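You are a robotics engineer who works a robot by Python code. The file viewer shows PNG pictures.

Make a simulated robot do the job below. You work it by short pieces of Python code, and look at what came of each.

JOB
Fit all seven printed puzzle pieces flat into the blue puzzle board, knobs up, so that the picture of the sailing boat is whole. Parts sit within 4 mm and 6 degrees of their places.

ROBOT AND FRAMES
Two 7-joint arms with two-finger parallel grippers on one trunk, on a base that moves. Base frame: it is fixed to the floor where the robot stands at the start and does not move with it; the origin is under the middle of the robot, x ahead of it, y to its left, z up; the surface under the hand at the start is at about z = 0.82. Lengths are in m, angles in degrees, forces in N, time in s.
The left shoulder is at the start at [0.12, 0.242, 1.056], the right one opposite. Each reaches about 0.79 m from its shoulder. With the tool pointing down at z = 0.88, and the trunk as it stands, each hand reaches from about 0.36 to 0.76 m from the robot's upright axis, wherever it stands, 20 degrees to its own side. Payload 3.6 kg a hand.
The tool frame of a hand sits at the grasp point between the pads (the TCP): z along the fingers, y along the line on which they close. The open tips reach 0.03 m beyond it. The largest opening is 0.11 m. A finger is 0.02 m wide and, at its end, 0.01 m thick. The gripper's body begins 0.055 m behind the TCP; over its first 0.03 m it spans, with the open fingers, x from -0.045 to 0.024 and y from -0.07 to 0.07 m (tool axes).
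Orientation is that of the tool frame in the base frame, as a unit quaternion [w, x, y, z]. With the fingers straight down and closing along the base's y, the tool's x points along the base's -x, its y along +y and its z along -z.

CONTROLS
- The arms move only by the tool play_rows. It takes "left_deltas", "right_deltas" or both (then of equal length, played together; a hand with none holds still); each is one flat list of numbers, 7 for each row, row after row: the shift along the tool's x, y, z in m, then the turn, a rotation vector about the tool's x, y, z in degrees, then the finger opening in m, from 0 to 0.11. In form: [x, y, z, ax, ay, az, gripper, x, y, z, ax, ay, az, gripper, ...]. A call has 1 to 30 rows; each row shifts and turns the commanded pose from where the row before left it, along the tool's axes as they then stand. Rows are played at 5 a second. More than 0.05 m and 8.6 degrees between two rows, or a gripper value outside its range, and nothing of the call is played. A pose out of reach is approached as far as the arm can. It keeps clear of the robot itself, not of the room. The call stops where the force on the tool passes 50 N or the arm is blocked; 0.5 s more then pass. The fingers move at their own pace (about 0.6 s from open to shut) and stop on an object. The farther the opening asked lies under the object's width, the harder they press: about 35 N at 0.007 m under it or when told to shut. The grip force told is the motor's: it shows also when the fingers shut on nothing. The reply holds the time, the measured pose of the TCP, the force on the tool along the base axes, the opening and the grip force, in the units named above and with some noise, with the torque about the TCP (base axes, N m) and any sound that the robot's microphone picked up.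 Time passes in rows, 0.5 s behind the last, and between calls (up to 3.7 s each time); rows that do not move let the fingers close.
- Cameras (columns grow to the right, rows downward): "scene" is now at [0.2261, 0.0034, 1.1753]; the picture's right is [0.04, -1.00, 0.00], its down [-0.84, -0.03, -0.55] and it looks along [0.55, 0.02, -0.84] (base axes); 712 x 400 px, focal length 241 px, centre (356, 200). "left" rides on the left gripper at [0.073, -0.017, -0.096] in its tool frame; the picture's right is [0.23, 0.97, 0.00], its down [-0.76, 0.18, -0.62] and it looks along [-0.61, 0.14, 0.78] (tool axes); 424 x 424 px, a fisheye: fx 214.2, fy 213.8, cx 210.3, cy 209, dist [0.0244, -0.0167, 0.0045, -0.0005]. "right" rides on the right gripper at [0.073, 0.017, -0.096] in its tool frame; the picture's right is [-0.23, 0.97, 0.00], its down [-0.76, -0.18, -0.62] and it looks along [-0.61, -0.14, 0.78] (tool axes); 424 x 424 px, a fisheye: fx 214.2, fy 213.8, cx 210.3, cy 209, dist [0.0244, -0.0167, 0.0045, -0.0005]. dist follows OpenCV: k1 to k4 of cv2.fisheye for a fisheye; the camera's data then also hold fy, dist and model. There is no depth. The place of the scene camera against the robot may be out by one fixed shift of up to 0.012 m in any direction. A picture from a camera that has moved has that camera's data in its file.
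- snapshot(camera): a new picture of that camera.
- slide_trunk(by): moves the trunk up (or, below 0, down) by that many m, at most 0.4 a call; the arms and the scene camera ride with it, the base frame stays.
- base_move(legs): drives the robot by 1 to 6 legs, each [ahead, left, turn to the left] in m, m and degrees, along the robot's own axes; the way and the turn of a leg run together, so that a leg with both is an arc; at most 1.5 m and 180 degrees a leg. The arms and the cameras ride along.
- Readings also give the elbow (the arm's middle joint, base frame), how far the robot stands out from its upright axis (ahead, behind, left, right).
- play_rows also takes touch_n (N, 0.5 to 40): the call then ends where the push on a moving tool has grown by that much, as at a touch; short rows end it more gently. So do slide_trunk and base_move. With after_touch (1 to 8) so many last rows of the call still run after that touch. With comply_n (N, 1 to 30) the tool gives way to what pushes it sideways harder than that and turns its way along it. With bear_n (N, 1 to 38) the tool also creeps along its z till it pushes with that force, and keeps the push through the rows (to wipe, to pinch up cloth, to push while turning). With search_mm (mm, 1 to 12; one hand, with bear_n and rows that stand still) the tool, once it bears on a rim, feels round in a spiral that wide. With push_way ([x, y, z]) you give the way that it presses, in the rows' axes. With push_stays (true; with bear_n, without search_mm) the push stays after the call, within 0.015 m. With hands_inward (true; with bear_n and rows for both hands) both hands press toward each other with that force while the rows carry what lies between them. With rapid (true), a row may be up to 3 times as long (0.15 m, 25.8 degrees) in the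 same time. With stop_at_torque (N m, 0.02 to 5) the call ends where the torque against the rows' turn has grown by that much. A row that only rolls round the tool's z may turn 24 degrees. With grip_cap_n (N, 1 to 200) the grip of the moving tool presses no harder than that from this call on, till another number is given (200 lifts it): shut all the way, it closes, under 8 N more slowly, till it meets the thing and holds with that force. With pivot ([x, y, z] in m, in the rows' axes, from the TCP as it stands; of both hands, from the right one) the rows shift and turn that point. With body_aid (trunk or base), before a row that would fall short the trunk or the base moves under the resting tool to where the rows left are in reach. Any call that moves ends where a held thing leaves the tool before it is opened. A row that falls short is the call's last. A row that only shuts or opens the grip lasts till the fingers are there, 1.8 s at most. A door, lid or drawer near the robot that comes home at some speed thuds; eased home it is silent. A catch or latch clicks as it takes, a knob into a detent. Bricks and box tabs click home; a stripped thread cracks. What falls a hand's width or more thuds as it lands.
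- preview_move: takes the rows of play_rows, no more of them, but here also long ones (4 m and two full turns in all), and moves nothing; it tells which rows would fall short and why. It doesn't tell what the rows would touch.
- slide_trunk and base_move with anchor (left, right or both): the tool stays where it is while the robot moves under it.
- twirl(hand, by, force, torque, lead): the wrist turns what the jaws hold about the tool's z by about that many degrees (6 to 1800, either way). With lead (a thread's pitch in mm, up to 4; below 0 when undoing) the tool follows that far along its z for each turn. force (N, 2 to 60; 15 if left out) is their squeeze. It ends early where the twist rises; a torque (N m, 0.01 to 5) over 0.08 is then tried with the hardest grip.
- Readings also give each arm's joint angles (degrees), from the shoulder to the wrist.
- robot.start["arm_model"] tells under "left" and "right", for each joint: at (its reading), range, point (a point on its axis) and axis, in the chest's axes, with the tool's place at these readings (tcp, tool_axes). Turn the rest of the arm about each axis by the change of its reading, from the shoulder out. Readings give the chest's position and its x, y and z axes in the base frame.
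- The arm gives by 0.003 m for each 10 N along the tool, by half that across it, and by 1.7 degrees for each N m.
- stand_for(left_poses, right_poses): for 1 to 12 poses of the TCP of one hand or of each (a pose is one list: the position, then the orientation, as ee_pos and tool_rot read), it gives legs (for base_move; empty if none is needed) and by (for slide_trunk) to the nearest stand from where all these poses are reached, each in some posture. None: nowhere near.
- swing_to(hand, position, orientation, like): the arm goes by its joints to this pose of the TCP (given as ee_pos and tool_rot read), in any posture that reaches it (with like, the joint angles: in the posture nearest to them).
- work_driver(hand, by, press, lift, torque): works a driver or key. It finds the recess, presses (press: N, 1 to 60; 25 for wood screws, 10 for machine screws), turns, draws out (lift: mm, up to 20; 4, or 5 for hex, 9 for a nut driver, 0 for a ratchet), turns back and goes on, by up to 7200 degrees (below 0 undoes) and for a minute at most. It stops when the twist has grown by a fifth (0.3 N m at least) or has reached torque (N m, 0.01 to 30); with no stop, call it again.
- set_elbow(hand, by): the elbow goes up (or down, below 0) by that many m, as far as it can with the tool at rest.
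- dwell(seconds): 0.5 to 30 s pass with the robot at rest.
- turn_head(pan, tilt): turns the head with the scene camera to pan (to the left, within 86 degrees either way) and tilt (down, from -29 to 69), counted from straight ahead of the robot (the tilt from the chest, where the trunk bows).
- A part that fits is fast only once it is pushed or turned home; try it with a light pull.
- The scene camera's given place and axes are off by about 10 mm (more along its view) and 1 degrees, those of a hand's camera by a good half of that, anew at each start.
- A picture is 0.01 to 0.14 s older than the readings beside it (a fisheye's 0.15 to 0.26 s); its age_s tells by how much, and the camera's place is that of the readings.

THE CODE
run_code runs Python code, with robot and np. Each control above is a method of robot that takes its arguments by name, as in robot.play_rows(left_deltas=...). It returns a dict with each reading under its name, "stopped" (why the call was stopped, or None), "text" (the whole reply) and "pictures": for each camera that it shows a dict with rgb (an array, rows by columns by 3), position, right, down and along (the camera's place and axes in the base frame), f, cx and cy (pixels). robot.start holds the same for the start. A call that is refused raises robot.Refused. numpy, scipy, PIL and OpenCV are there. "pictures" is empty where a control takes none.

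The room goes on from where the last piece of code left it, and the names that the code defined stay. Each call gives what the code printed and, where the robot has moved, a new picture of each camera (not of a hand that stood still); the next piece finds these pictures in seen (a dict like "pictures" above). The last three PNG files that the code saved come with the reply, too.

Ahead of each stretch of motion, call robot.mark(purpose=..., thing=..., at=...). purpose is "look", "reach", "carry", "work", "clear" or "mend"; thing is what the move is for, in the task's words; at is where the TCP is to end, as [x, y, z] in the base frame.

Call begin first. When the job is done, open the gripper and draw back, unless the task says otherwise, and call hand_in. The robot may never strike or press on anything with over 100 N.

Request:
begin()

```text
The code runs in /workdir/runs/start0.
time_s: 0.0
left_ee_pos: [0.3468, 0.2223, 1.1641]
left_tool_rot: [-0.001, -0.001, 1.0, -0.001]
left_ft_force: [-0.6, 0.6, -0.1]
left_wrist_torque: [-0.01, -0.02, 0.0]
left_width: 0.1101
left_grip_force: 0.0
left_joint angles: [150.9, 50.8, -79.9, 114.6, -105.6, 152.4, -166.0]
left_elbow: [0.2725, 0.4636, 1.214]
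right_ee_pos: [0.3989, -0.0983, 1.0821]
right_tool_rot: [-0.002, 0.0, 1.0, 0.001]
right_ft_force: [0.3, -1.2, 0.5]
right_wrist_torque: [0.01, -0.02, 0.01]
right_width: 0.1098
right_grip_force: 0.1
right_joint angles: [141.4, 31.3, -86.9, 113.0, -94.7, 119.9, -136.0]
right_elbow: [0.3513, -0.3791, 1.2197]
trunk travel left (down, up): [-0.175, 0.588]
robot x, y, heading: [0.0016, 0.0022, 0.2]
stands out: [0.459, 0.27, 0.532, 0.438]
chest position: [0.102, -0.0003, 1.0619]
chest axes: [[0.9595, 0.0, -0.2818], [0.0, 1.0, -0.0001], [0.2818, 0.0001, 0.9595]]
head pan, tilt: [2.2, 56.8]
at 0 s; pictures: scene, right, left
```

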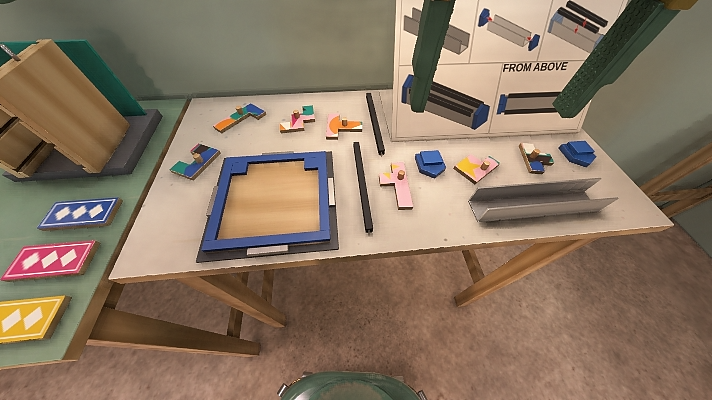

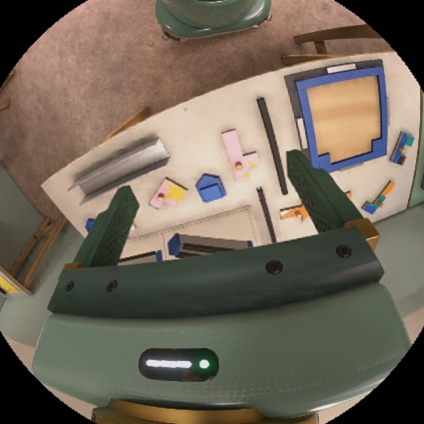

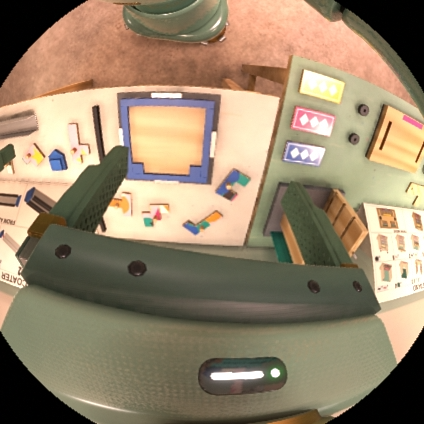

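```python
import cv2, os, json
from PIL import Image
print(robot.start.keys())
P0=robot.start['pictures']
for k,v in P0.items():
    print(k,{a:(b if a!='rgb' else b.shape) for a,b in v.items()})
print(robot.start['arm_model'])
def save(img,name,scale=1,box=None):
    if box is not None:
        img=img[box[1]:box[3],box[0]:box[2]]
    if scale!=1: img=cv2.resize(img,None,fx=scale,fy=scale,interpolation=cv2.INTER_CUBIC)
    Image.fromarray(np.ascontiguousarray(img).astype(np.uint8)).save(name)
save(P0['scene']['rgb'],'s_a.png',5,(150,80,400,270))
save(P0['scene']['rgb'],'s_b.png',5,(360,110,620,240))
```

```text
dict_keys(['stopped', 'text', 'time_s', 'left_ee_pos', 'left_tool_rot', 'left_ft_force', 'left_wrist_torque', 'left_width', 'left_grip_force', 'left_joint angles', 'left_elbow', 'right_ee_pos', 'right_tool_rot', 'right_ft_force', 'right_wrist_torque', 'right_width', 'right_grip_force', 'right_joint angles', 'right_elbow', 'trunk travel left (down, up)', 'robot x, y, heading', 'stands out', 'chest position', 'chest axes', 'head pan, tilt', 'pictures', 'arm_model'])
scene {'position': array([0.2261, 0.0034, 1.1753]), 'right': array([ 0.039 , -0.9992,  0.    ]), 'down': array([-0.8363, -0.0327, -0.5474]), 'along': array([ 0.547 ,  0.0213, -0.8369]), 'f': 241.4, 'cx': 356.0, 'cy': 200.0, 'age_s': 0.033, 'rgb': (400, 712, 3)}
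right {'position': array([ 0.3282, -0.0809,  1.1761]), 'right': array([ 2.268e-01,  9.739e-01, -7.000e-04]), 'down': array([ 0.763 , -0.1772,  0.6217]), 'along': array([ 0.6054, -0.1416, -0.7832]), 'f': 214.2, 'cx': 210.3, 'cy': 209.0, 'fy': 213.8, 'dist': array([ 0.0244, -0.0167,  0.0045, -0.0005]), 'model': 'fisheye', 'age_s': 0.216, 'rgb': (424, 424, 3)}
left {'position': array([0.2746, 0.2049, 1.2587]), 'right': array([-0.229 ,  0.9734, -0.0018]), 'down': array([0.7616, 0.1803, 0.6224]), 'along': array([ 0.6062,  0.1412, -0.7827]), 'f': 214.2, 'cx': 210.3, 'cy': 209.0, 'fy': 213.8, 'dist': array([ 0.0244, -0.0167,  0.0045, -0.0005]), 'model': 'fisheye', 'age_s': 0.195, 'rgb': (424, 424, 3)}
{'left': {'at': [150.85, 50.79, -79.86, 114.65, -105.57, 152.38, -166.02], 'range': [[-66.0, 170.0], [-23.0, 147.0], [-147.0, 147.0], [2.0, 144.0], [-164.0, 164.0], [-164.0, 164.0], [-172.0, 172.0]], 'point': [[0.0193, 0.1736, 0.0001], [0.0193, 0.2416, 0.0001], [0.0481, 0.3142, 0.0518], [0.1216, 0.4653, 0.1944], [0.1388, 0.3963, 0.2599], [0.1523, 0.2223, 0.3487], [0.1678, 0.2222, 0.2959]], 'axis': [[0.0, -1.0, -0.0001], [-0.8737, 0.0, 0.4865], [-0.3075, -0.7749, -0.5523], [0.9264, -0.1113, -0.3598], [-0.0693, 0.8887, -0.4532], [0.0589, 0.8414, 0.5373], [-0.2812, 0.0014, 0.9596]], 'slides': [False, False, False, False, False, False, False], 'tcp': [0.2058, 0.222, 0.1664], 'tool_axes': [[-0.9596, -0.0019, -0.2812], [-0.0014, 1.0, -0.0018], [0.2812, -0.0014, -0.9596]]}, 'right': {'at': [141.37, 31.3, -86.89, 112.97, -94.68, 119.91, -136.04], 'range': [[-66.0, 170.0], [-23.0, 147.0], [-147.0, 147.0], [2.0, 144.0], [-164.0, 164.0], [-164.0, 164.0], [-172.0, 172.0]], 'point': [[0.0193, -0.1737, 0.0001], [0.0193, -0.2418, 0.0001], [0.0692, -0.2904, 0.0626], [0.1938, -0.379, 0.2213], [0.216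, -0.2921, 0.2575], [0.226, -0.0986, 0.2856], [0.2415, -0.0986, 0.2329]], 'axis': [[0.0, -1.0, -0.0001], [0.7816, 0.0, -0.6238], [0.533, -0.5195, 0.6678], [-0.798, -0.0463, 0.6009], [0.0509, 0.9883, 0.1438], [-0.4364, 0.6231, -0.6492], [0.2813, 0.0, -0.9596]], 'slides': [False, False, False, False, False, False, False], 'tcp': [0.2794, -0.0986, 0.1033], 'tool_axes': [[-0.9596, -0.0004, -0.2813], [-0.0004, 1.0, -0.0001], [0.2813, 0.0, -0.9596]]}}
at 0 s; pictures: s_a.png, s_b.png
```

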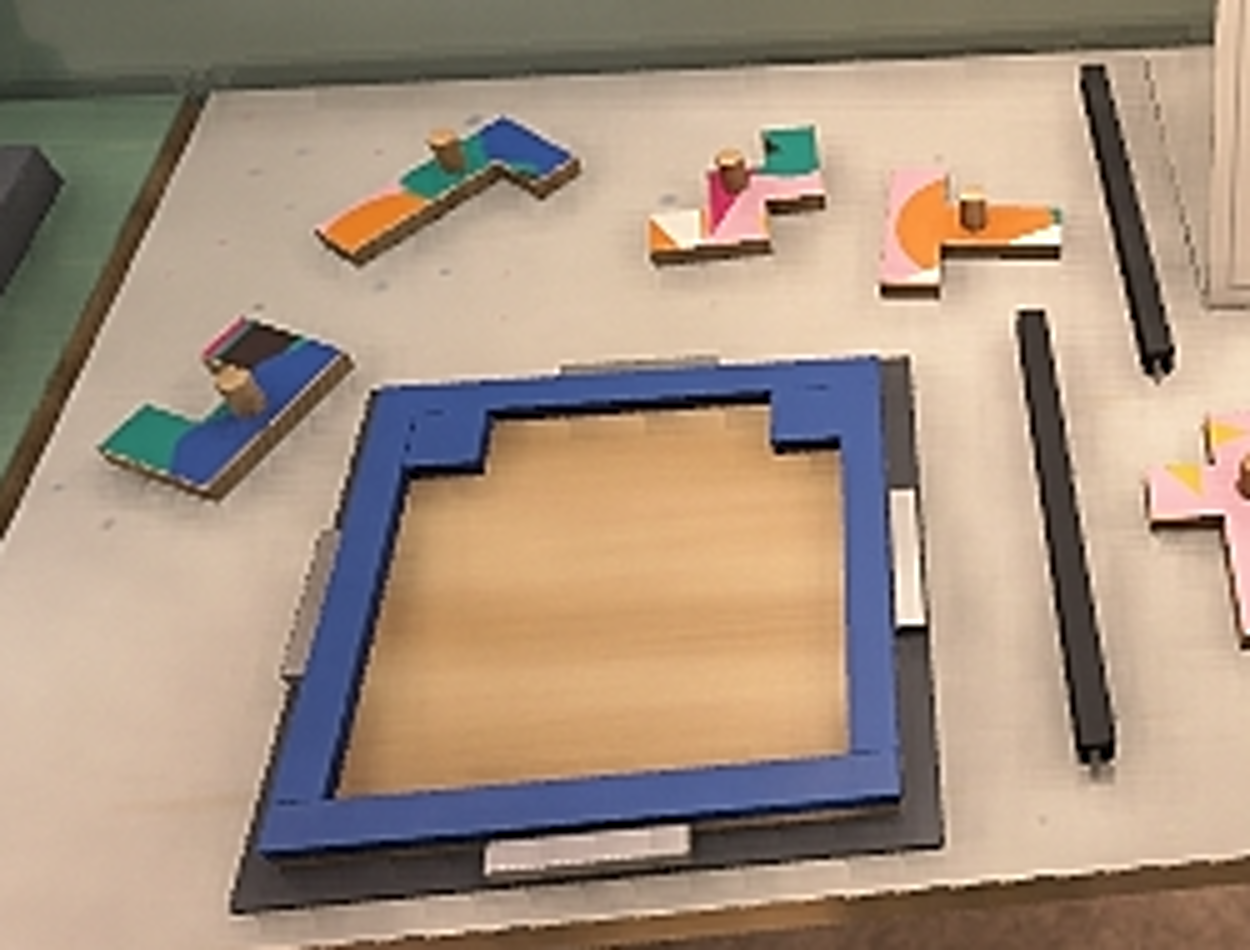

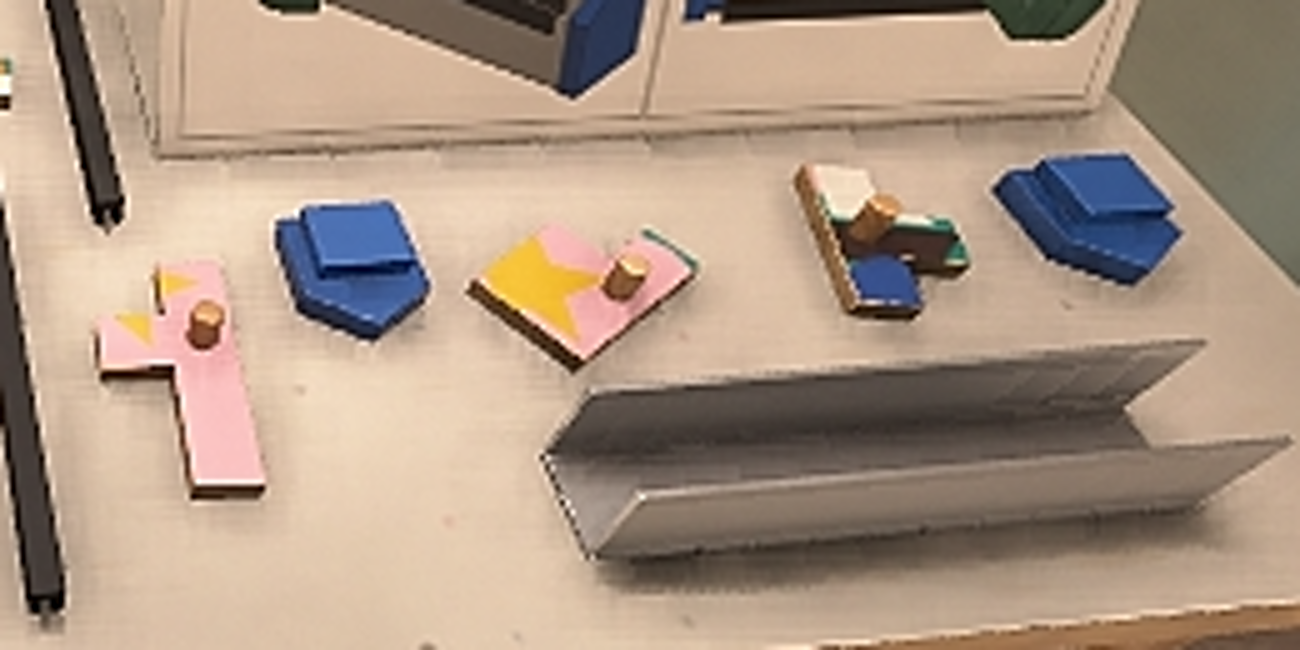

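```python
def proj(cam,P):
    P=np.asarray(P,float)
    d=P-cam['position']
    x=d@cam['right']; y=d@cam['down']; z=d@cam['along']
    if cam.get('model')=='fisheye':
        r=np.hypot(x,y); th=np.arctan2(r,z); k=cam['dist']
        td=th*(1+k[0]*th**2+k[1]*th**4+k[2]*th**6+k[3]*th**8)
        s=td/np.maximum(r,1e-9)
        return np.stack([cam['cx']+cam['f']*x*s,cam['cy']+cam['fy']*y*s],-1)
    return np.stack([cam['cx']+cam['f']*x/z,cam['cy']+cam['f']*y/z],-1)
def ray(cam,uv):
    uv=np.asarray(uv,float)
    if cam.get('model')=='fisheye':
        a=(uv[...,0]-cam['cx'])/cam['f']; b=(uv[...,1]-cam['cy'])/cam['fy']
        td=np.hypot(a,b); th=td.copy(); k=cam['dist']
        for i in range(20):
            th=td/(1+k[0]*th**2+k[1]*th**4+k[2]*th**6+k[3]*th**8)
        s=np.sin(th)/np.maximum(td,1e-9)
        v=np.stack([a*s,b*s,np.cos(th)],-1)
    else:
        v=np.stack([(uv[...,0]-cam['cx'])/cam['f'],(uv[...,1]-cam['cy'])/cam['f'],np.ones(uv.shape[:-1])],-1)
    R=np.stack([cam['right'],cam['down'],cam['along']])
    w=v@R
    return w/np.linalg.norm(w,axis=-1,keepdims=True)
def onplane(cam,uv,z):
    d=ray(cam,uv); t=(z-cam['position'][2])/d[...,2]
    return cam['position']+d*t[...,None]
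def topview(cam,z,x0,x1,y0,y1,res=0.0005,grid=None,img=None):
    # up = +x, left=+y
    xs=np.arange(x1,x0,-res); ys=np.arange(y1,y0,-res)
    X,Y=np.meshgrid(xs,ys,indexing='ij')
    uv=proj(cam,np.stack([X,Y,np.full_like(X,z)],-1)).astype(np.float32)
    im=cv2.remap(cam['rgb'] if img is None else img,uv[...,0],uv[...,1],cv2.INTER_CUBIC)
    im=np.clip(im,0,255).astype(np.uint8).copy()
    if grid:
        for x in np.arange(np.ceil(x0/grid)*grid,x1,grid):
            r=int(round((x1-x)/res)); cv2.line(im,(0,r),(10,r),(255,0,0),1); cv2.putText(im,'%.2f'%x,(12,r+4),0,0.4,(255,0,0),1)
        for y in np.arange(np.ceil(y0/grid)*grid,y1,grid):
            c=int(round((y1-y)/res)); cv2.line(im,(c,0),(c,10),(255,0,0),1); cv2.putText(im,'%.2f'%y,(c-14,22),0,0.4,(255,0,0),1)
        for x in np.arange(np.ceil(x0/grid)*grid,x1,grid):
            for y in np.arange(np.ceil(y0/grid)*grid,y1,grid):
                cv2.circle(im,(int(round((y1-y)/res)),int(round((x1-x)/res))),1,(255,0,0),-1)
    return im
def snap(name,n=4):
    ims=[];cam=None
    for i in range(n):
        r=robot.snapshot(camera=name); cam=dict(r['pictures'][name]); ims.append(cam['rgb'].astype(np.float32))
    cam['rgb']=np.clip(np.mean(ims,0)+0.5,0,255).astype(np.uint8)
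    return cam
S0=snap('scene');L0=snap('left');R0=snap('right')
r=robot.snapshot(camera='scene'); print(r['text'])
save(topview(S0,0.83,0.3,0.78,-0.52,0.42,0.0006,0.05),'t_s.png')
save(topview(L0,0.83,0.3,0.78,-0.52,0.42,0.0006,0.05),'t_l.png')
save(topview(R0,0.83,0.3,0.78,-0.52,0.42,0.0006,0.05),'t_r.png')
```

```text
taken
at 0 s; pictures: t_s.png, t_l.png, t_r.png
```

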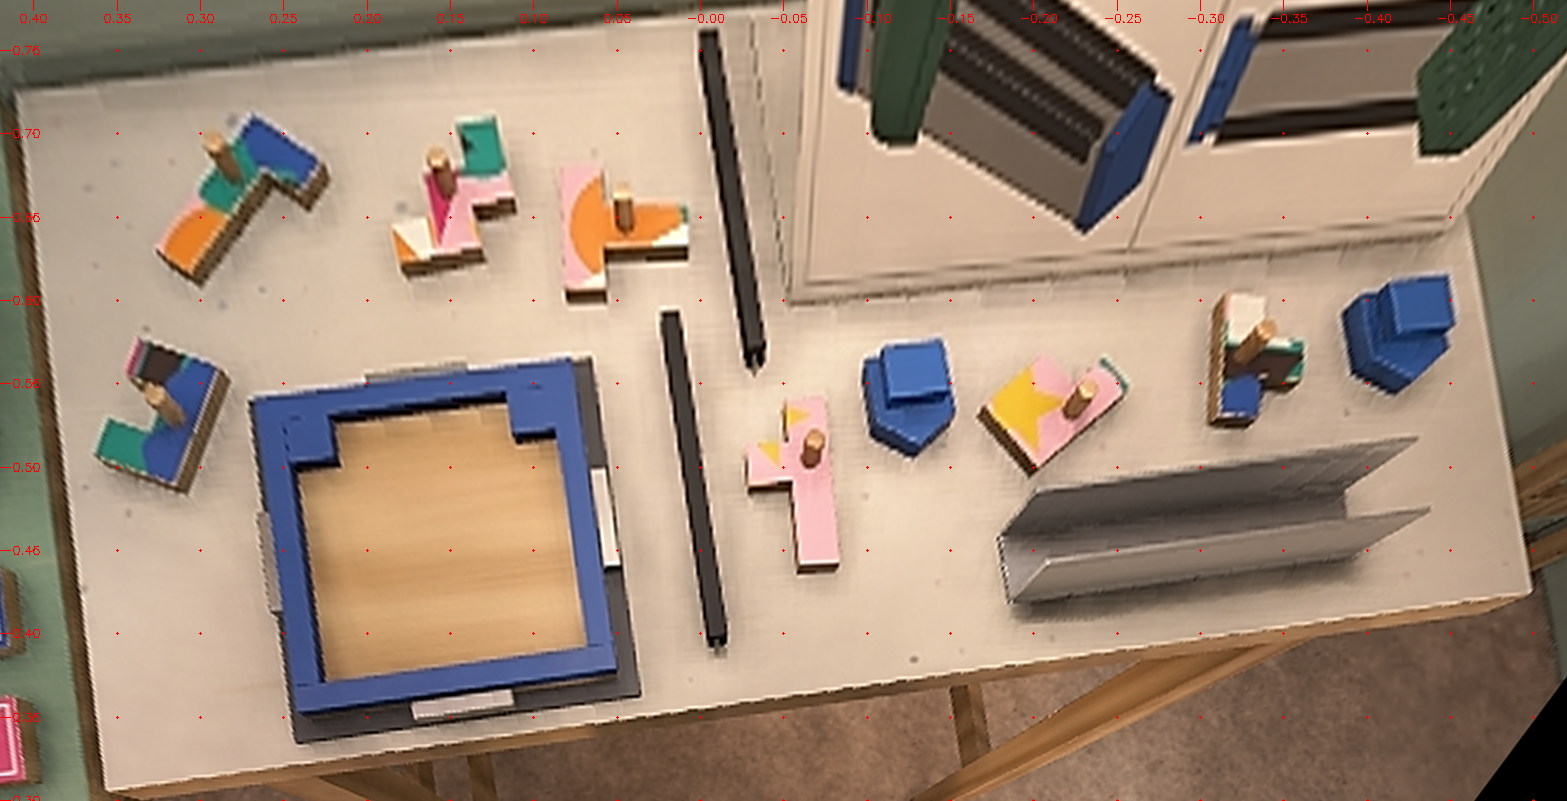

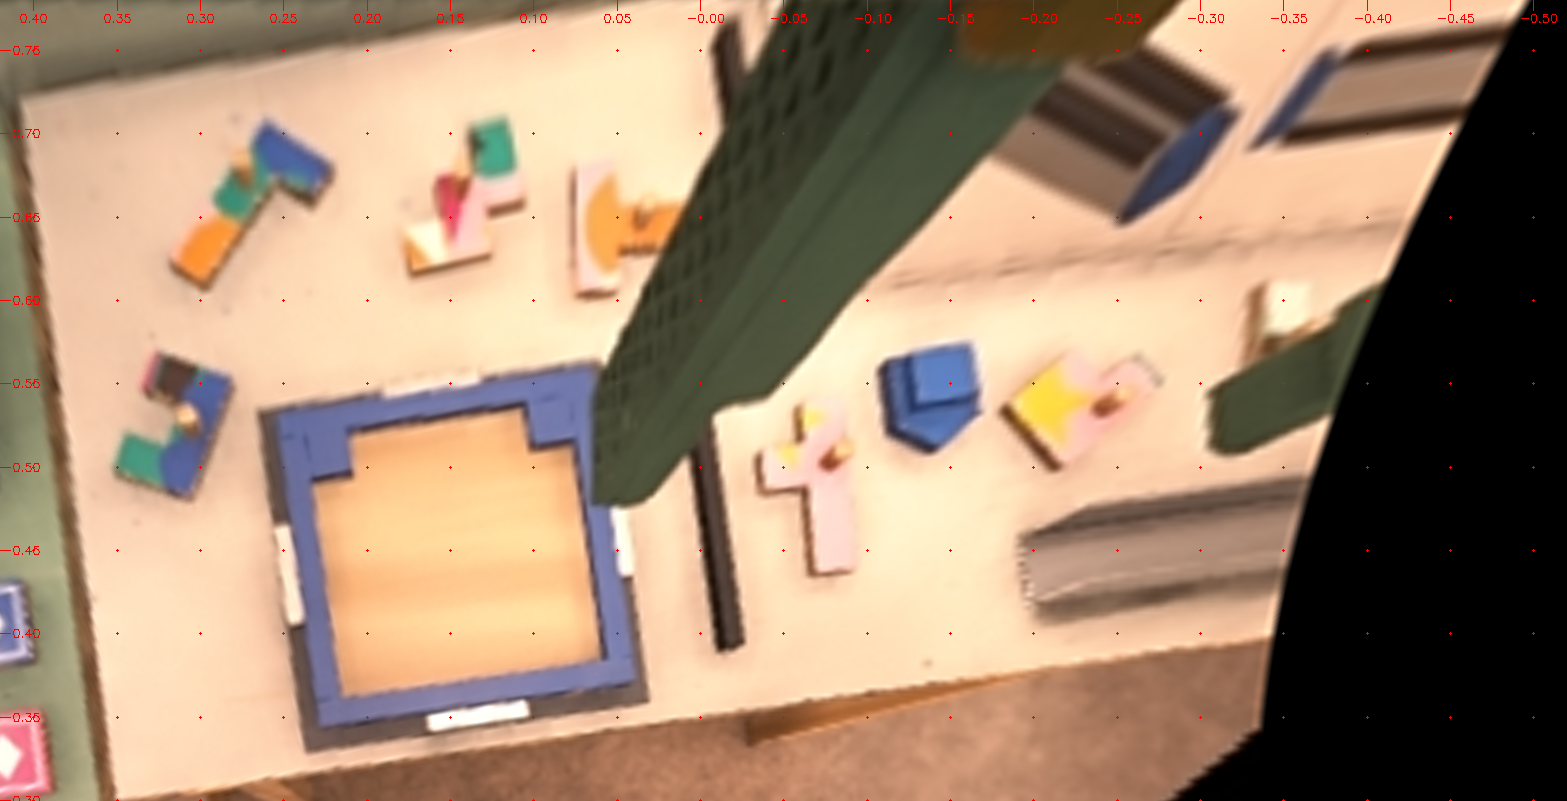

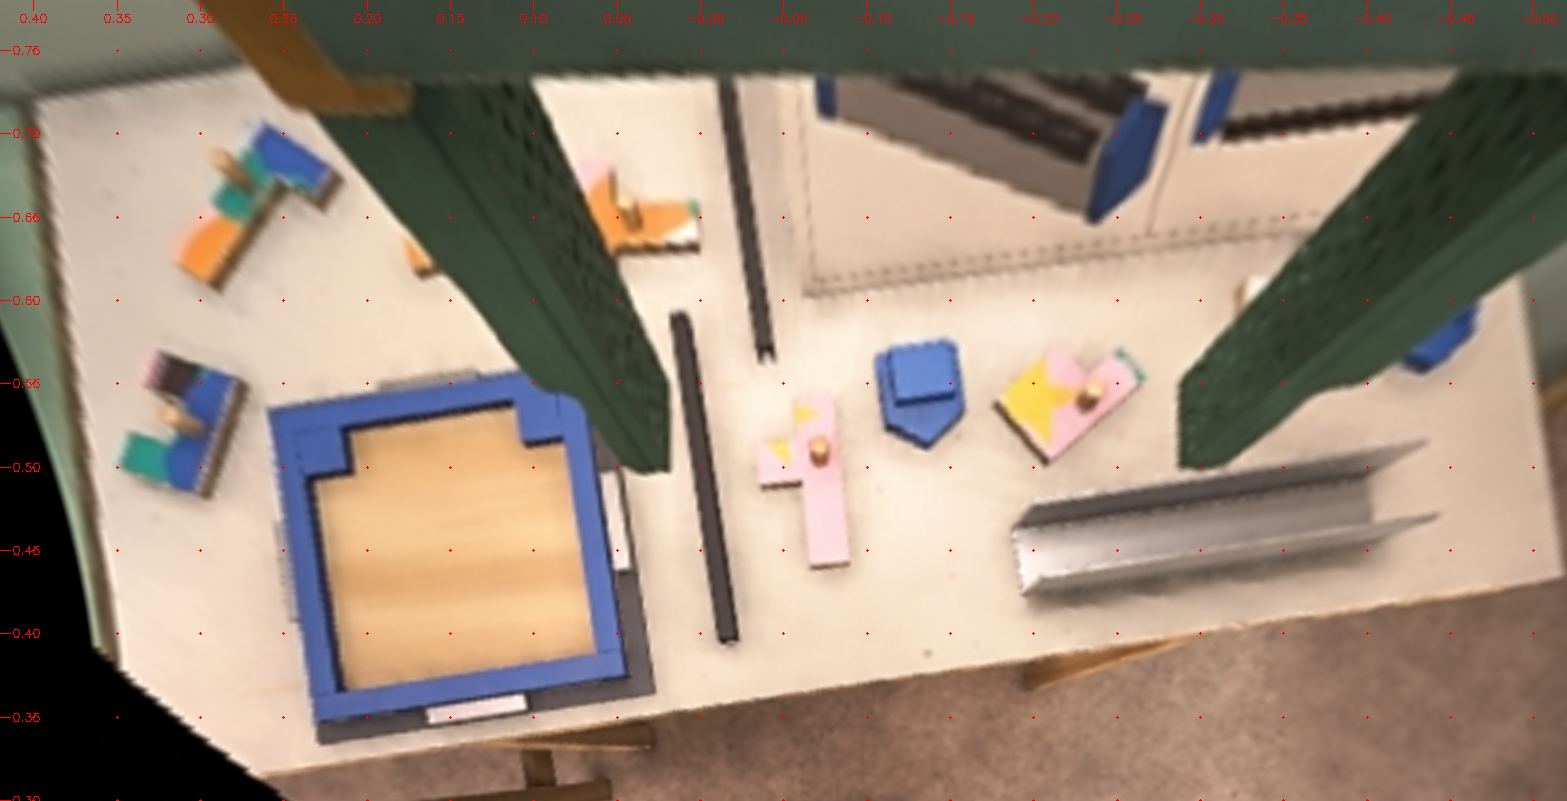

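```python
S0=snap('scene',8)
cent={'U':(0.53,0.32),'L':(0.66,0.275),'W':(0.665,0.148),'T':(0.64,0.05),'Y':(0.49,-0.06),'P':(0.535,-0.21),'t':(0.565,-0.33)}
tiles=[]
for k,(x,y) in cent.items():
    tiles.append(topview(S0,0.83,x-0.065,x+0.065,y-0.065,y+0.065,0.13/400)[:400,:400])
tiles.append(np.zeros_like(tiles[0]))
save(np.vstack([np.hstack(tiles[:4]),np.hstack(tiles[4:])]),'pieces.png')
```

```text
at 0 s; pictures: pieces.png
```

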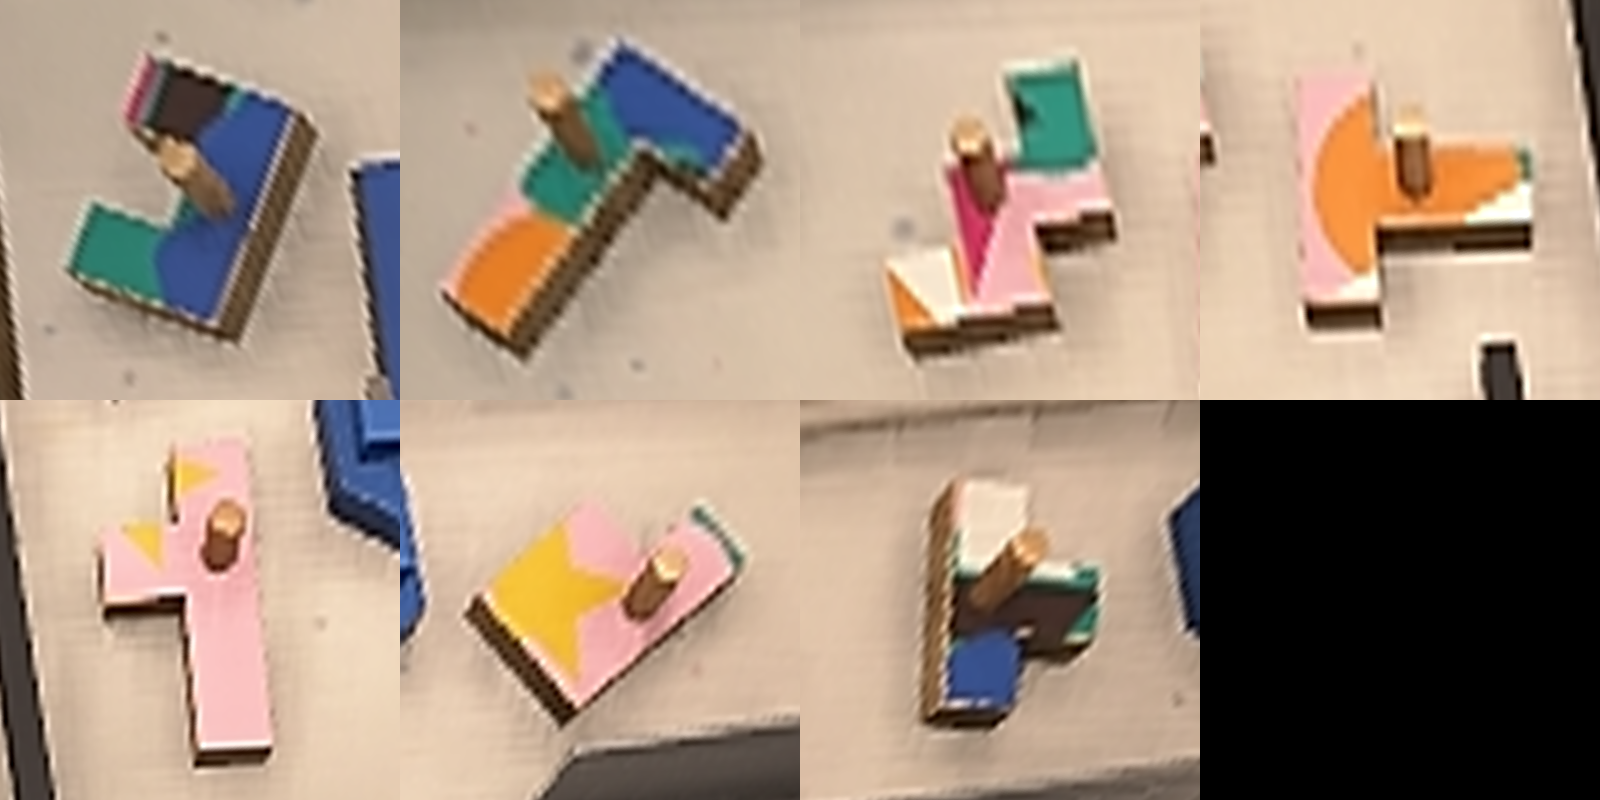

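```python
shapes={'U':[(0,0),(0,1),(1,1),(2,1),(2,0)],'L':[(3,0),(2,0),(1,0),(0,0),(0,1)],'W':[(2,0),(2,1),(1,1),(1,2),(0,2)],
'T':[(0,0),(1,0),(2,0),(1,1),(1,2)],'Y':[(0,1),(1,1),(2,1),(3,1),(1,0)],'P':[(0,1),(1,1),(2,1),(1,0),(2,0)],'t':[(0,0),(1,0),(2,0),(1,1)]}
knobcell={'U':(1,1),'L':(1,0),'W':(1,1),'T':(1,1),'Y':(1,1),'P':(1,1),'t':(1,0)}
board={(r,c) for r in range(6) for c in range(6)}-{(0,0),(0,5)}
def rot(cs,k):
    for i in range(k): cs=[(-c,r) for r,c in cs]   # CCW as seen from above
    return cs
pl={}
for n,cs in shapes.items():
    kc=knobcell[n]; rel=[(r-kc[0],c-kc[1]) for r,c in cs]; pl[n]=[]
    for k in range(4):
        q=rot(rel,k)
        for r in range(6):
            for c in range(6):
                s={(r+a,c+b) for a,b in q}
                if s<=board: pl[n].append((k,(r,c),frozenset(s)))
sols=[]
def rec(free,left,cur):
    if not left: sols.append(dict(cur)); return
    f=min(free)
    for n in left:
        for k,rc,s in pl[n]:
            if f in s and s<=free:
                cur[n]=(k,rc,s); rec(free-s,[m for m in left if m!=n],cur); del cur[n]
rec(frozenset(board),list(shapes),{})
print(len(sols))
for s in sols:
    g=[['.']*6 for _ in range(6)]
    for n,(k,rc,cs) in s.items():
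        for r,c in cs: g[r][c]=n
    print('\n'.join(''.join(r) for r in g)); print({n:v[:2] for n,v in s.items()})
```

```text
1
.YYYY.
PPYTTT
PPWWTL
PWWtTL
UWUttL
UUUtLL
{'Y': (1, (0, 2)), 'P': (2, (2, 0)), 'T': (3, (2, 4)), 'W': (2, (3, 2)), 'L': (2, (4, 5)), 't': (0, (4, 3)), 'U': (3, (5, 1))}
at 0 s; pictures: none, as the robot has not moved
```

```python
L0=snap('left',8);R0=snap('right',8)
save(S0['rgb'],'a.png',9,(190,145,345,270))
save(L0['rgb'],'b.png',9,(110,85,260,240))
save(R0['rgb'],'c.png',9,(275,55,424,220))
print(robot.start['left_ee_pos'],robot.start['left_tool_rot'],L0['position'],L0['right'],L0['down'],L0['along'])
print(S0['position'],S0['along'])
for i in range(3):
    r=robot.snapshot(camera='left'); print(r.keys(), r['pictures']['left']['position'],r['pictures']['left']['along'])
```

```text
[0.3468, 0.2223, 1.1641] [-0.001, -0.001, 1.0, -0.001] [0.2746 0.2049 1.2587] [-0.229   0.9734 -0.0018] [0.7616 0.1803 0.6224] [ 0.6062  0.1412 -0.7827]
[0.2261 0.0034 1.1753] [ 0.547   0.0213 -0.8369]
dict_keys(['stopped', 'text', 'taken', 'pictures']) [0.2746 0.2049 1.2587] [ 0.6062  0.1412 -0.7827]
dict_keys(['stopped', 'text', 'taken', 'pictures']) [0.2746 0.2049 1.2587] [ 0.6062  0.1412 -0.7827]
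dict_keys(['stopped', 'text', 'taken', 'pictures']) [0.2746 0.2049 1.2587] [ 0.6062  0.1412 -0.7827]
at 0 s; pictures: a.png, b.png, c.png
```

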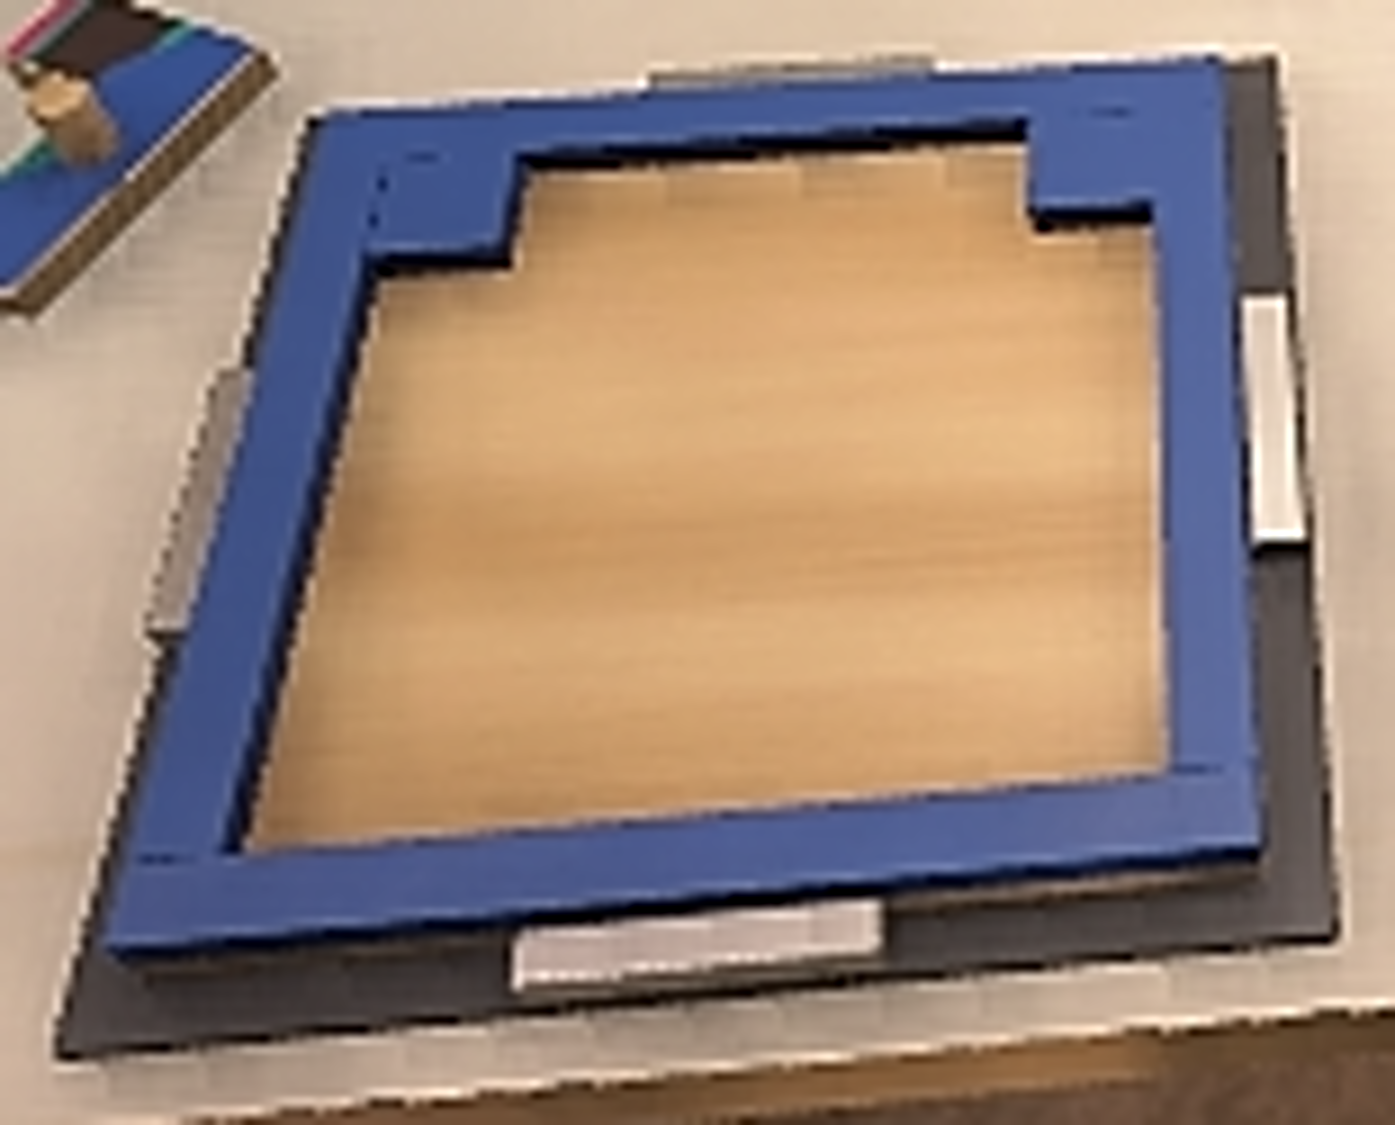

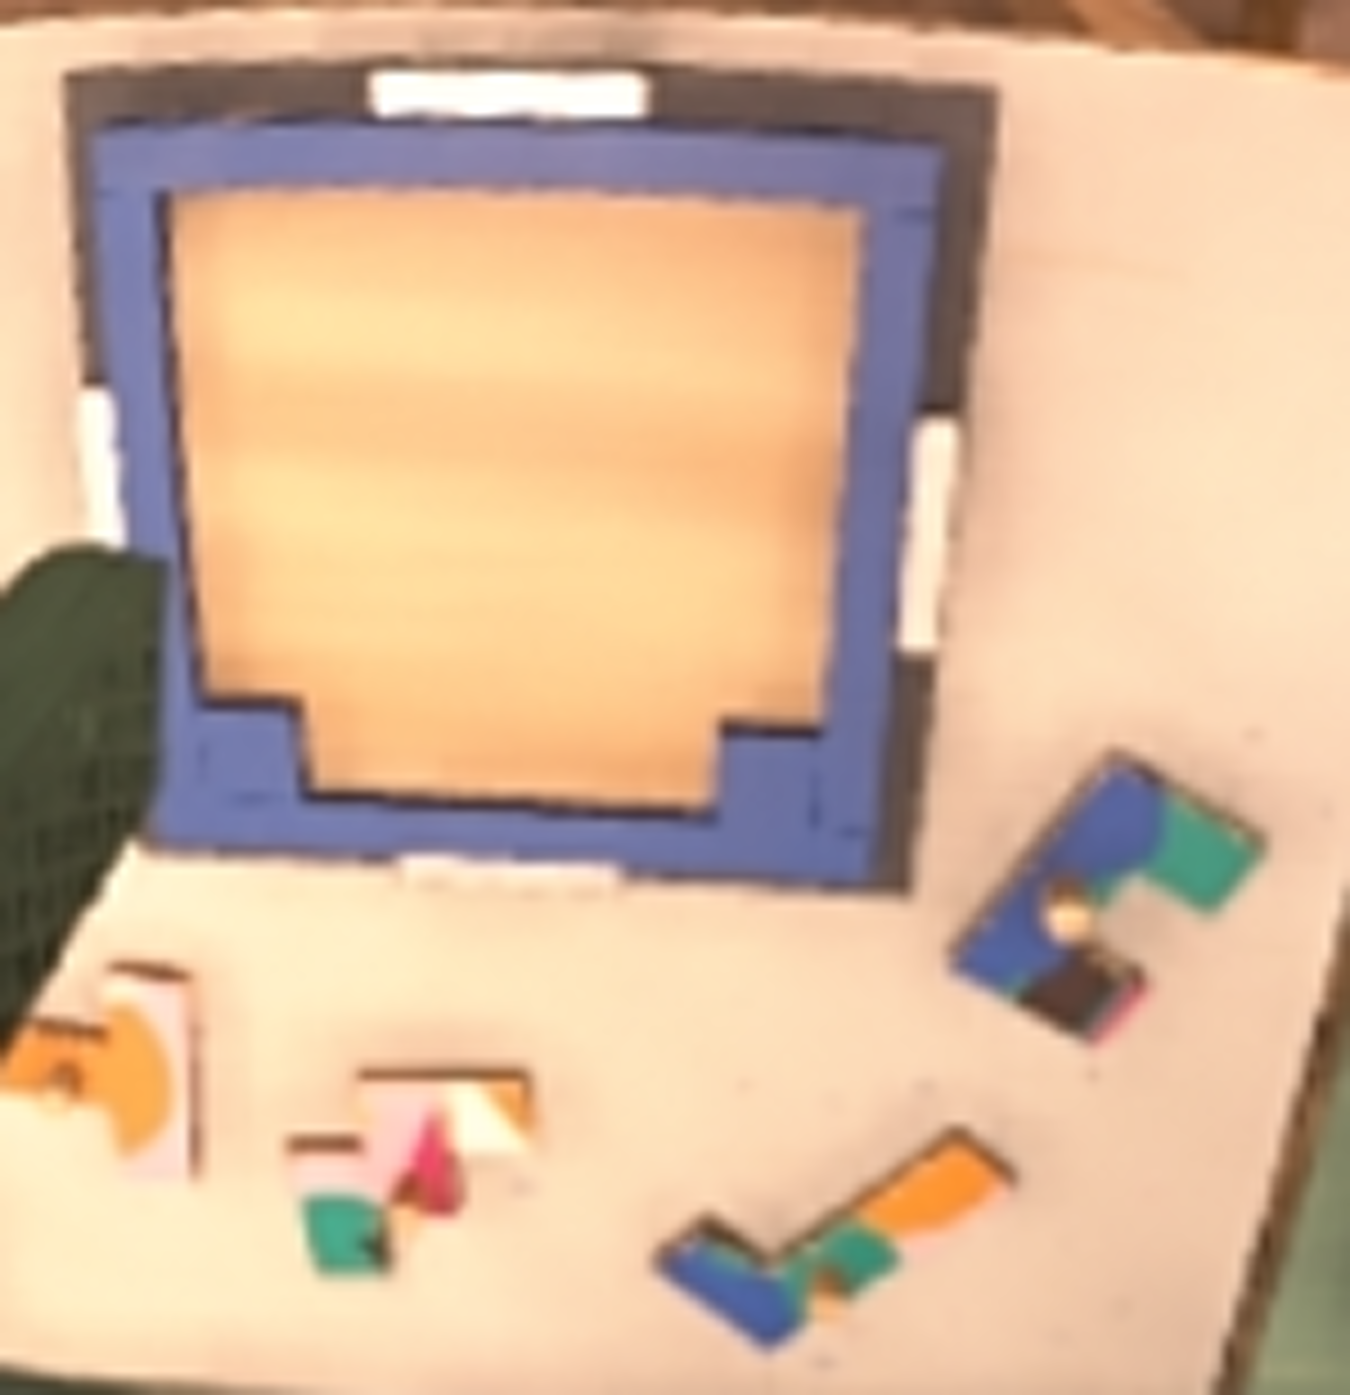

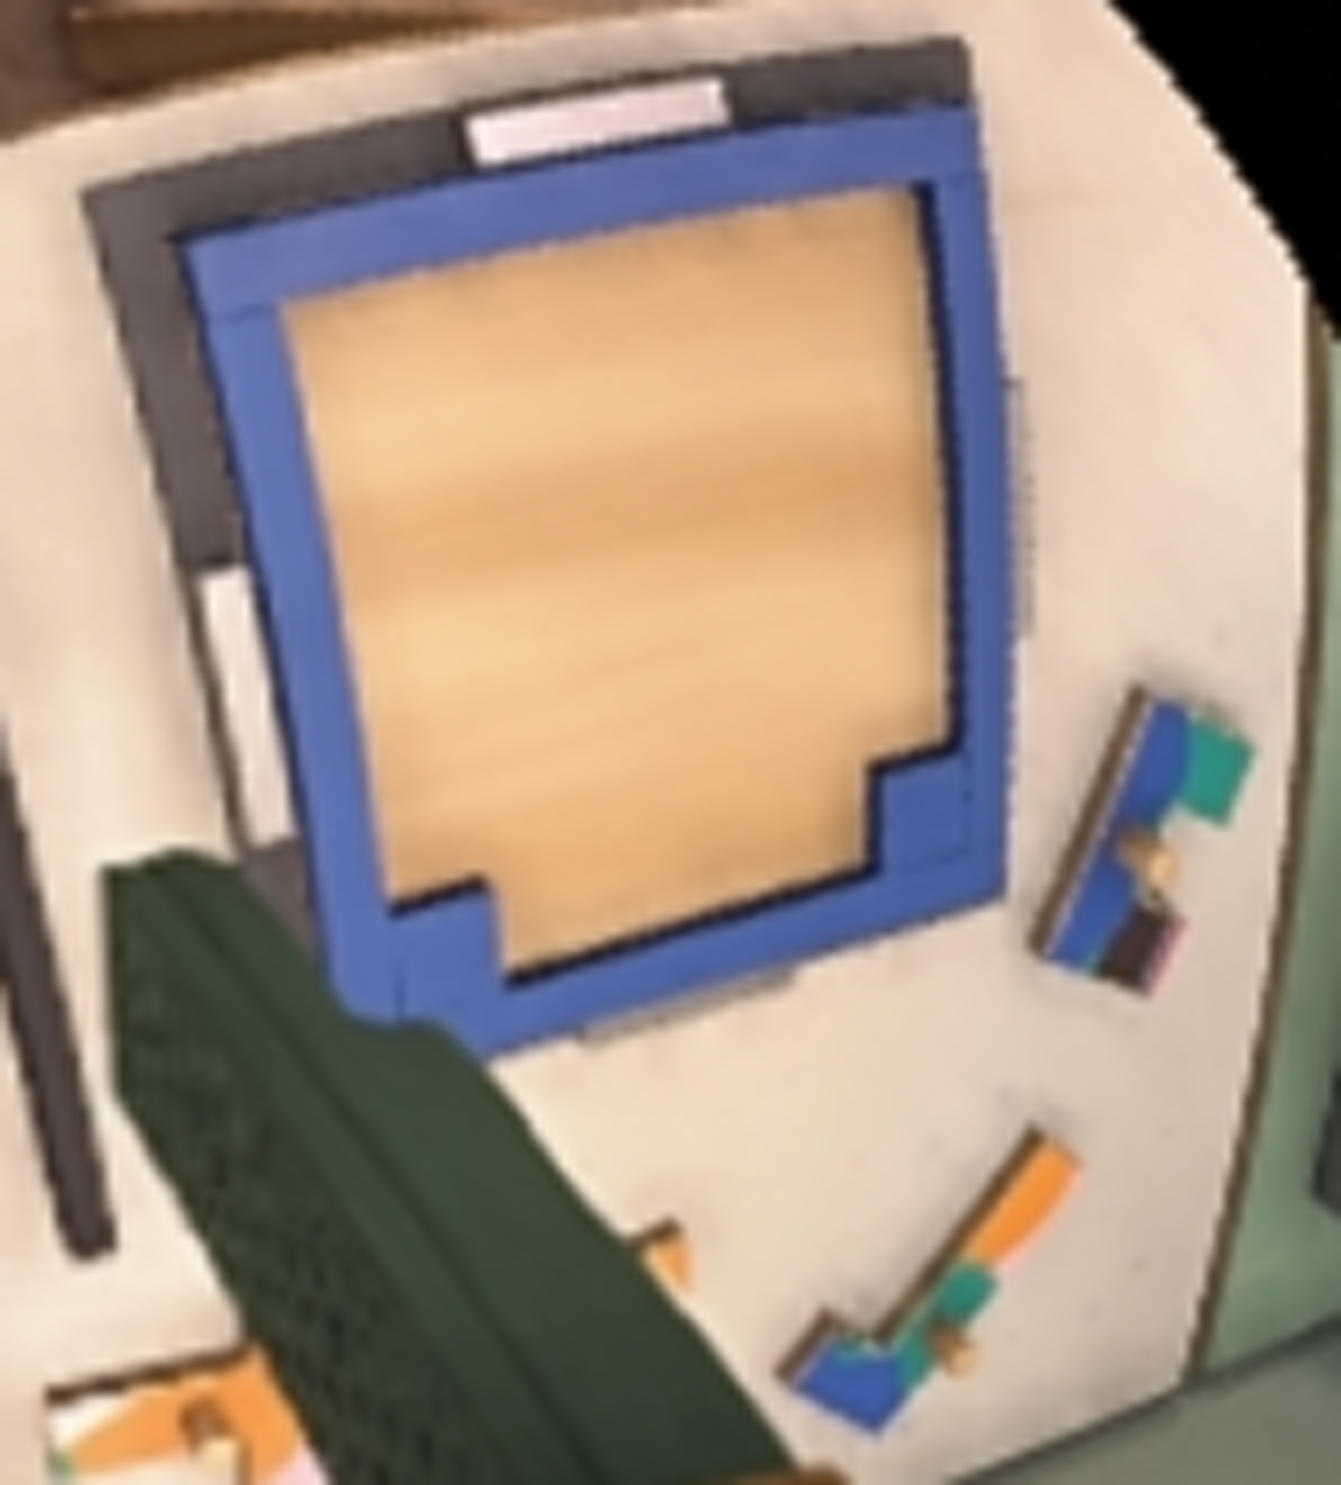

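```python
from scipy.spatial.transform import Rotation as Rot
from scipy.optimize import least_squares
def q2R(q): return Rot.from_quat([q[1],q[2],q[3],q[0]]).as_matrix()
def R2q(R):
    q=Rot.from_matrix(R).as_quat(); return [q[3],q[0],q[1],q[2]]
def camR(c): return np.stack([c['right'],c['down'],c['along']],1)
for h,c in (('left',L0),('right',R0)):
    R=q2R(robot.start[h+'_tool_rot']); p=np.array(robot.start[h+'_ee_pos'])
    print(h,R.T@(c['position']-p),'\n',(R.T@camR(c)).T)
def overlay(cam,polys,box,s,cols=None,pts=None):
    im=cv2.resize(cam['rgb'][box[1]:box[3],box[0]:box[2]],None,fx=s,fy=s,interpolation=cv2.INTER_CUBIC).copy()
    f=lambda uv:((uv-np.array(box[:2])+0.5)*s-0.5)
    for i,P in enumerate(polys):
        P=np.asarray(P); Q=np.concatenate([np.linspace(P[j],P[j+1],12) for j in range(len(P)-1)])
        uv=f(proj(cam,Q))
        cv2.polylines(im,[np.round(uv*16).astype(np.int32)],False,(cols[i] if cols else (0,255,0)),1,cv2.LINE_AA,4)
    if pts is not None:
        for p in f(np.asarray(pts)): cv2.circle(im,(int(round(p[0])),int(round(p[1]))),1,(255,0,0),-1)
    return im
def fingerpolys(p,R,w):
    out=[]
    for sg in (1,-1):
        a=sg*w/2;b=sg*(w/2+0.01)
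        out.append(p+np.array([[0.01,a,0.03],[-0.01,a,0.03],[-0.01,b,0.03],[0.01,b,0.03],[0.01,a,0.03],[0.01,a,-0.03],[-0.01,a,-0.03],[-0.01,a,0.03]])@R.T)
    return out
for h,c in (('left',L0),('right',R0)):
    R=q2R(robot.start[h+'_tool_rot']); p=np.array(robot.start[h+'_ee_pos'])
    save(overlay(c,fingerpolys(p,R,0.11),(30,120,400,290),4),'f_%s.png'%h)
```

```text
left [ 0.07242386 -0.0174444  -0.09442053] 
 [[ 2.27050633e-01  9.73858159e-01  3.08792474e-04]
 [-7.60711151e-01  1.77531009e-01 -6.24280142e-01]
 [-6.08046653e-01  1.41549656e-01  7.81203004e-01]]
right [ 0.07107536  0.01758768 -0.09368146] 
 [[-0.22680488  0.97389756  0.00174059]
 [-0.7605064  -0.1759532  -0.62510017]
 [-0.60852737 -0.14316369  0.78048738]]
at 0 s; pictures: f_left.png, f_right.png
```

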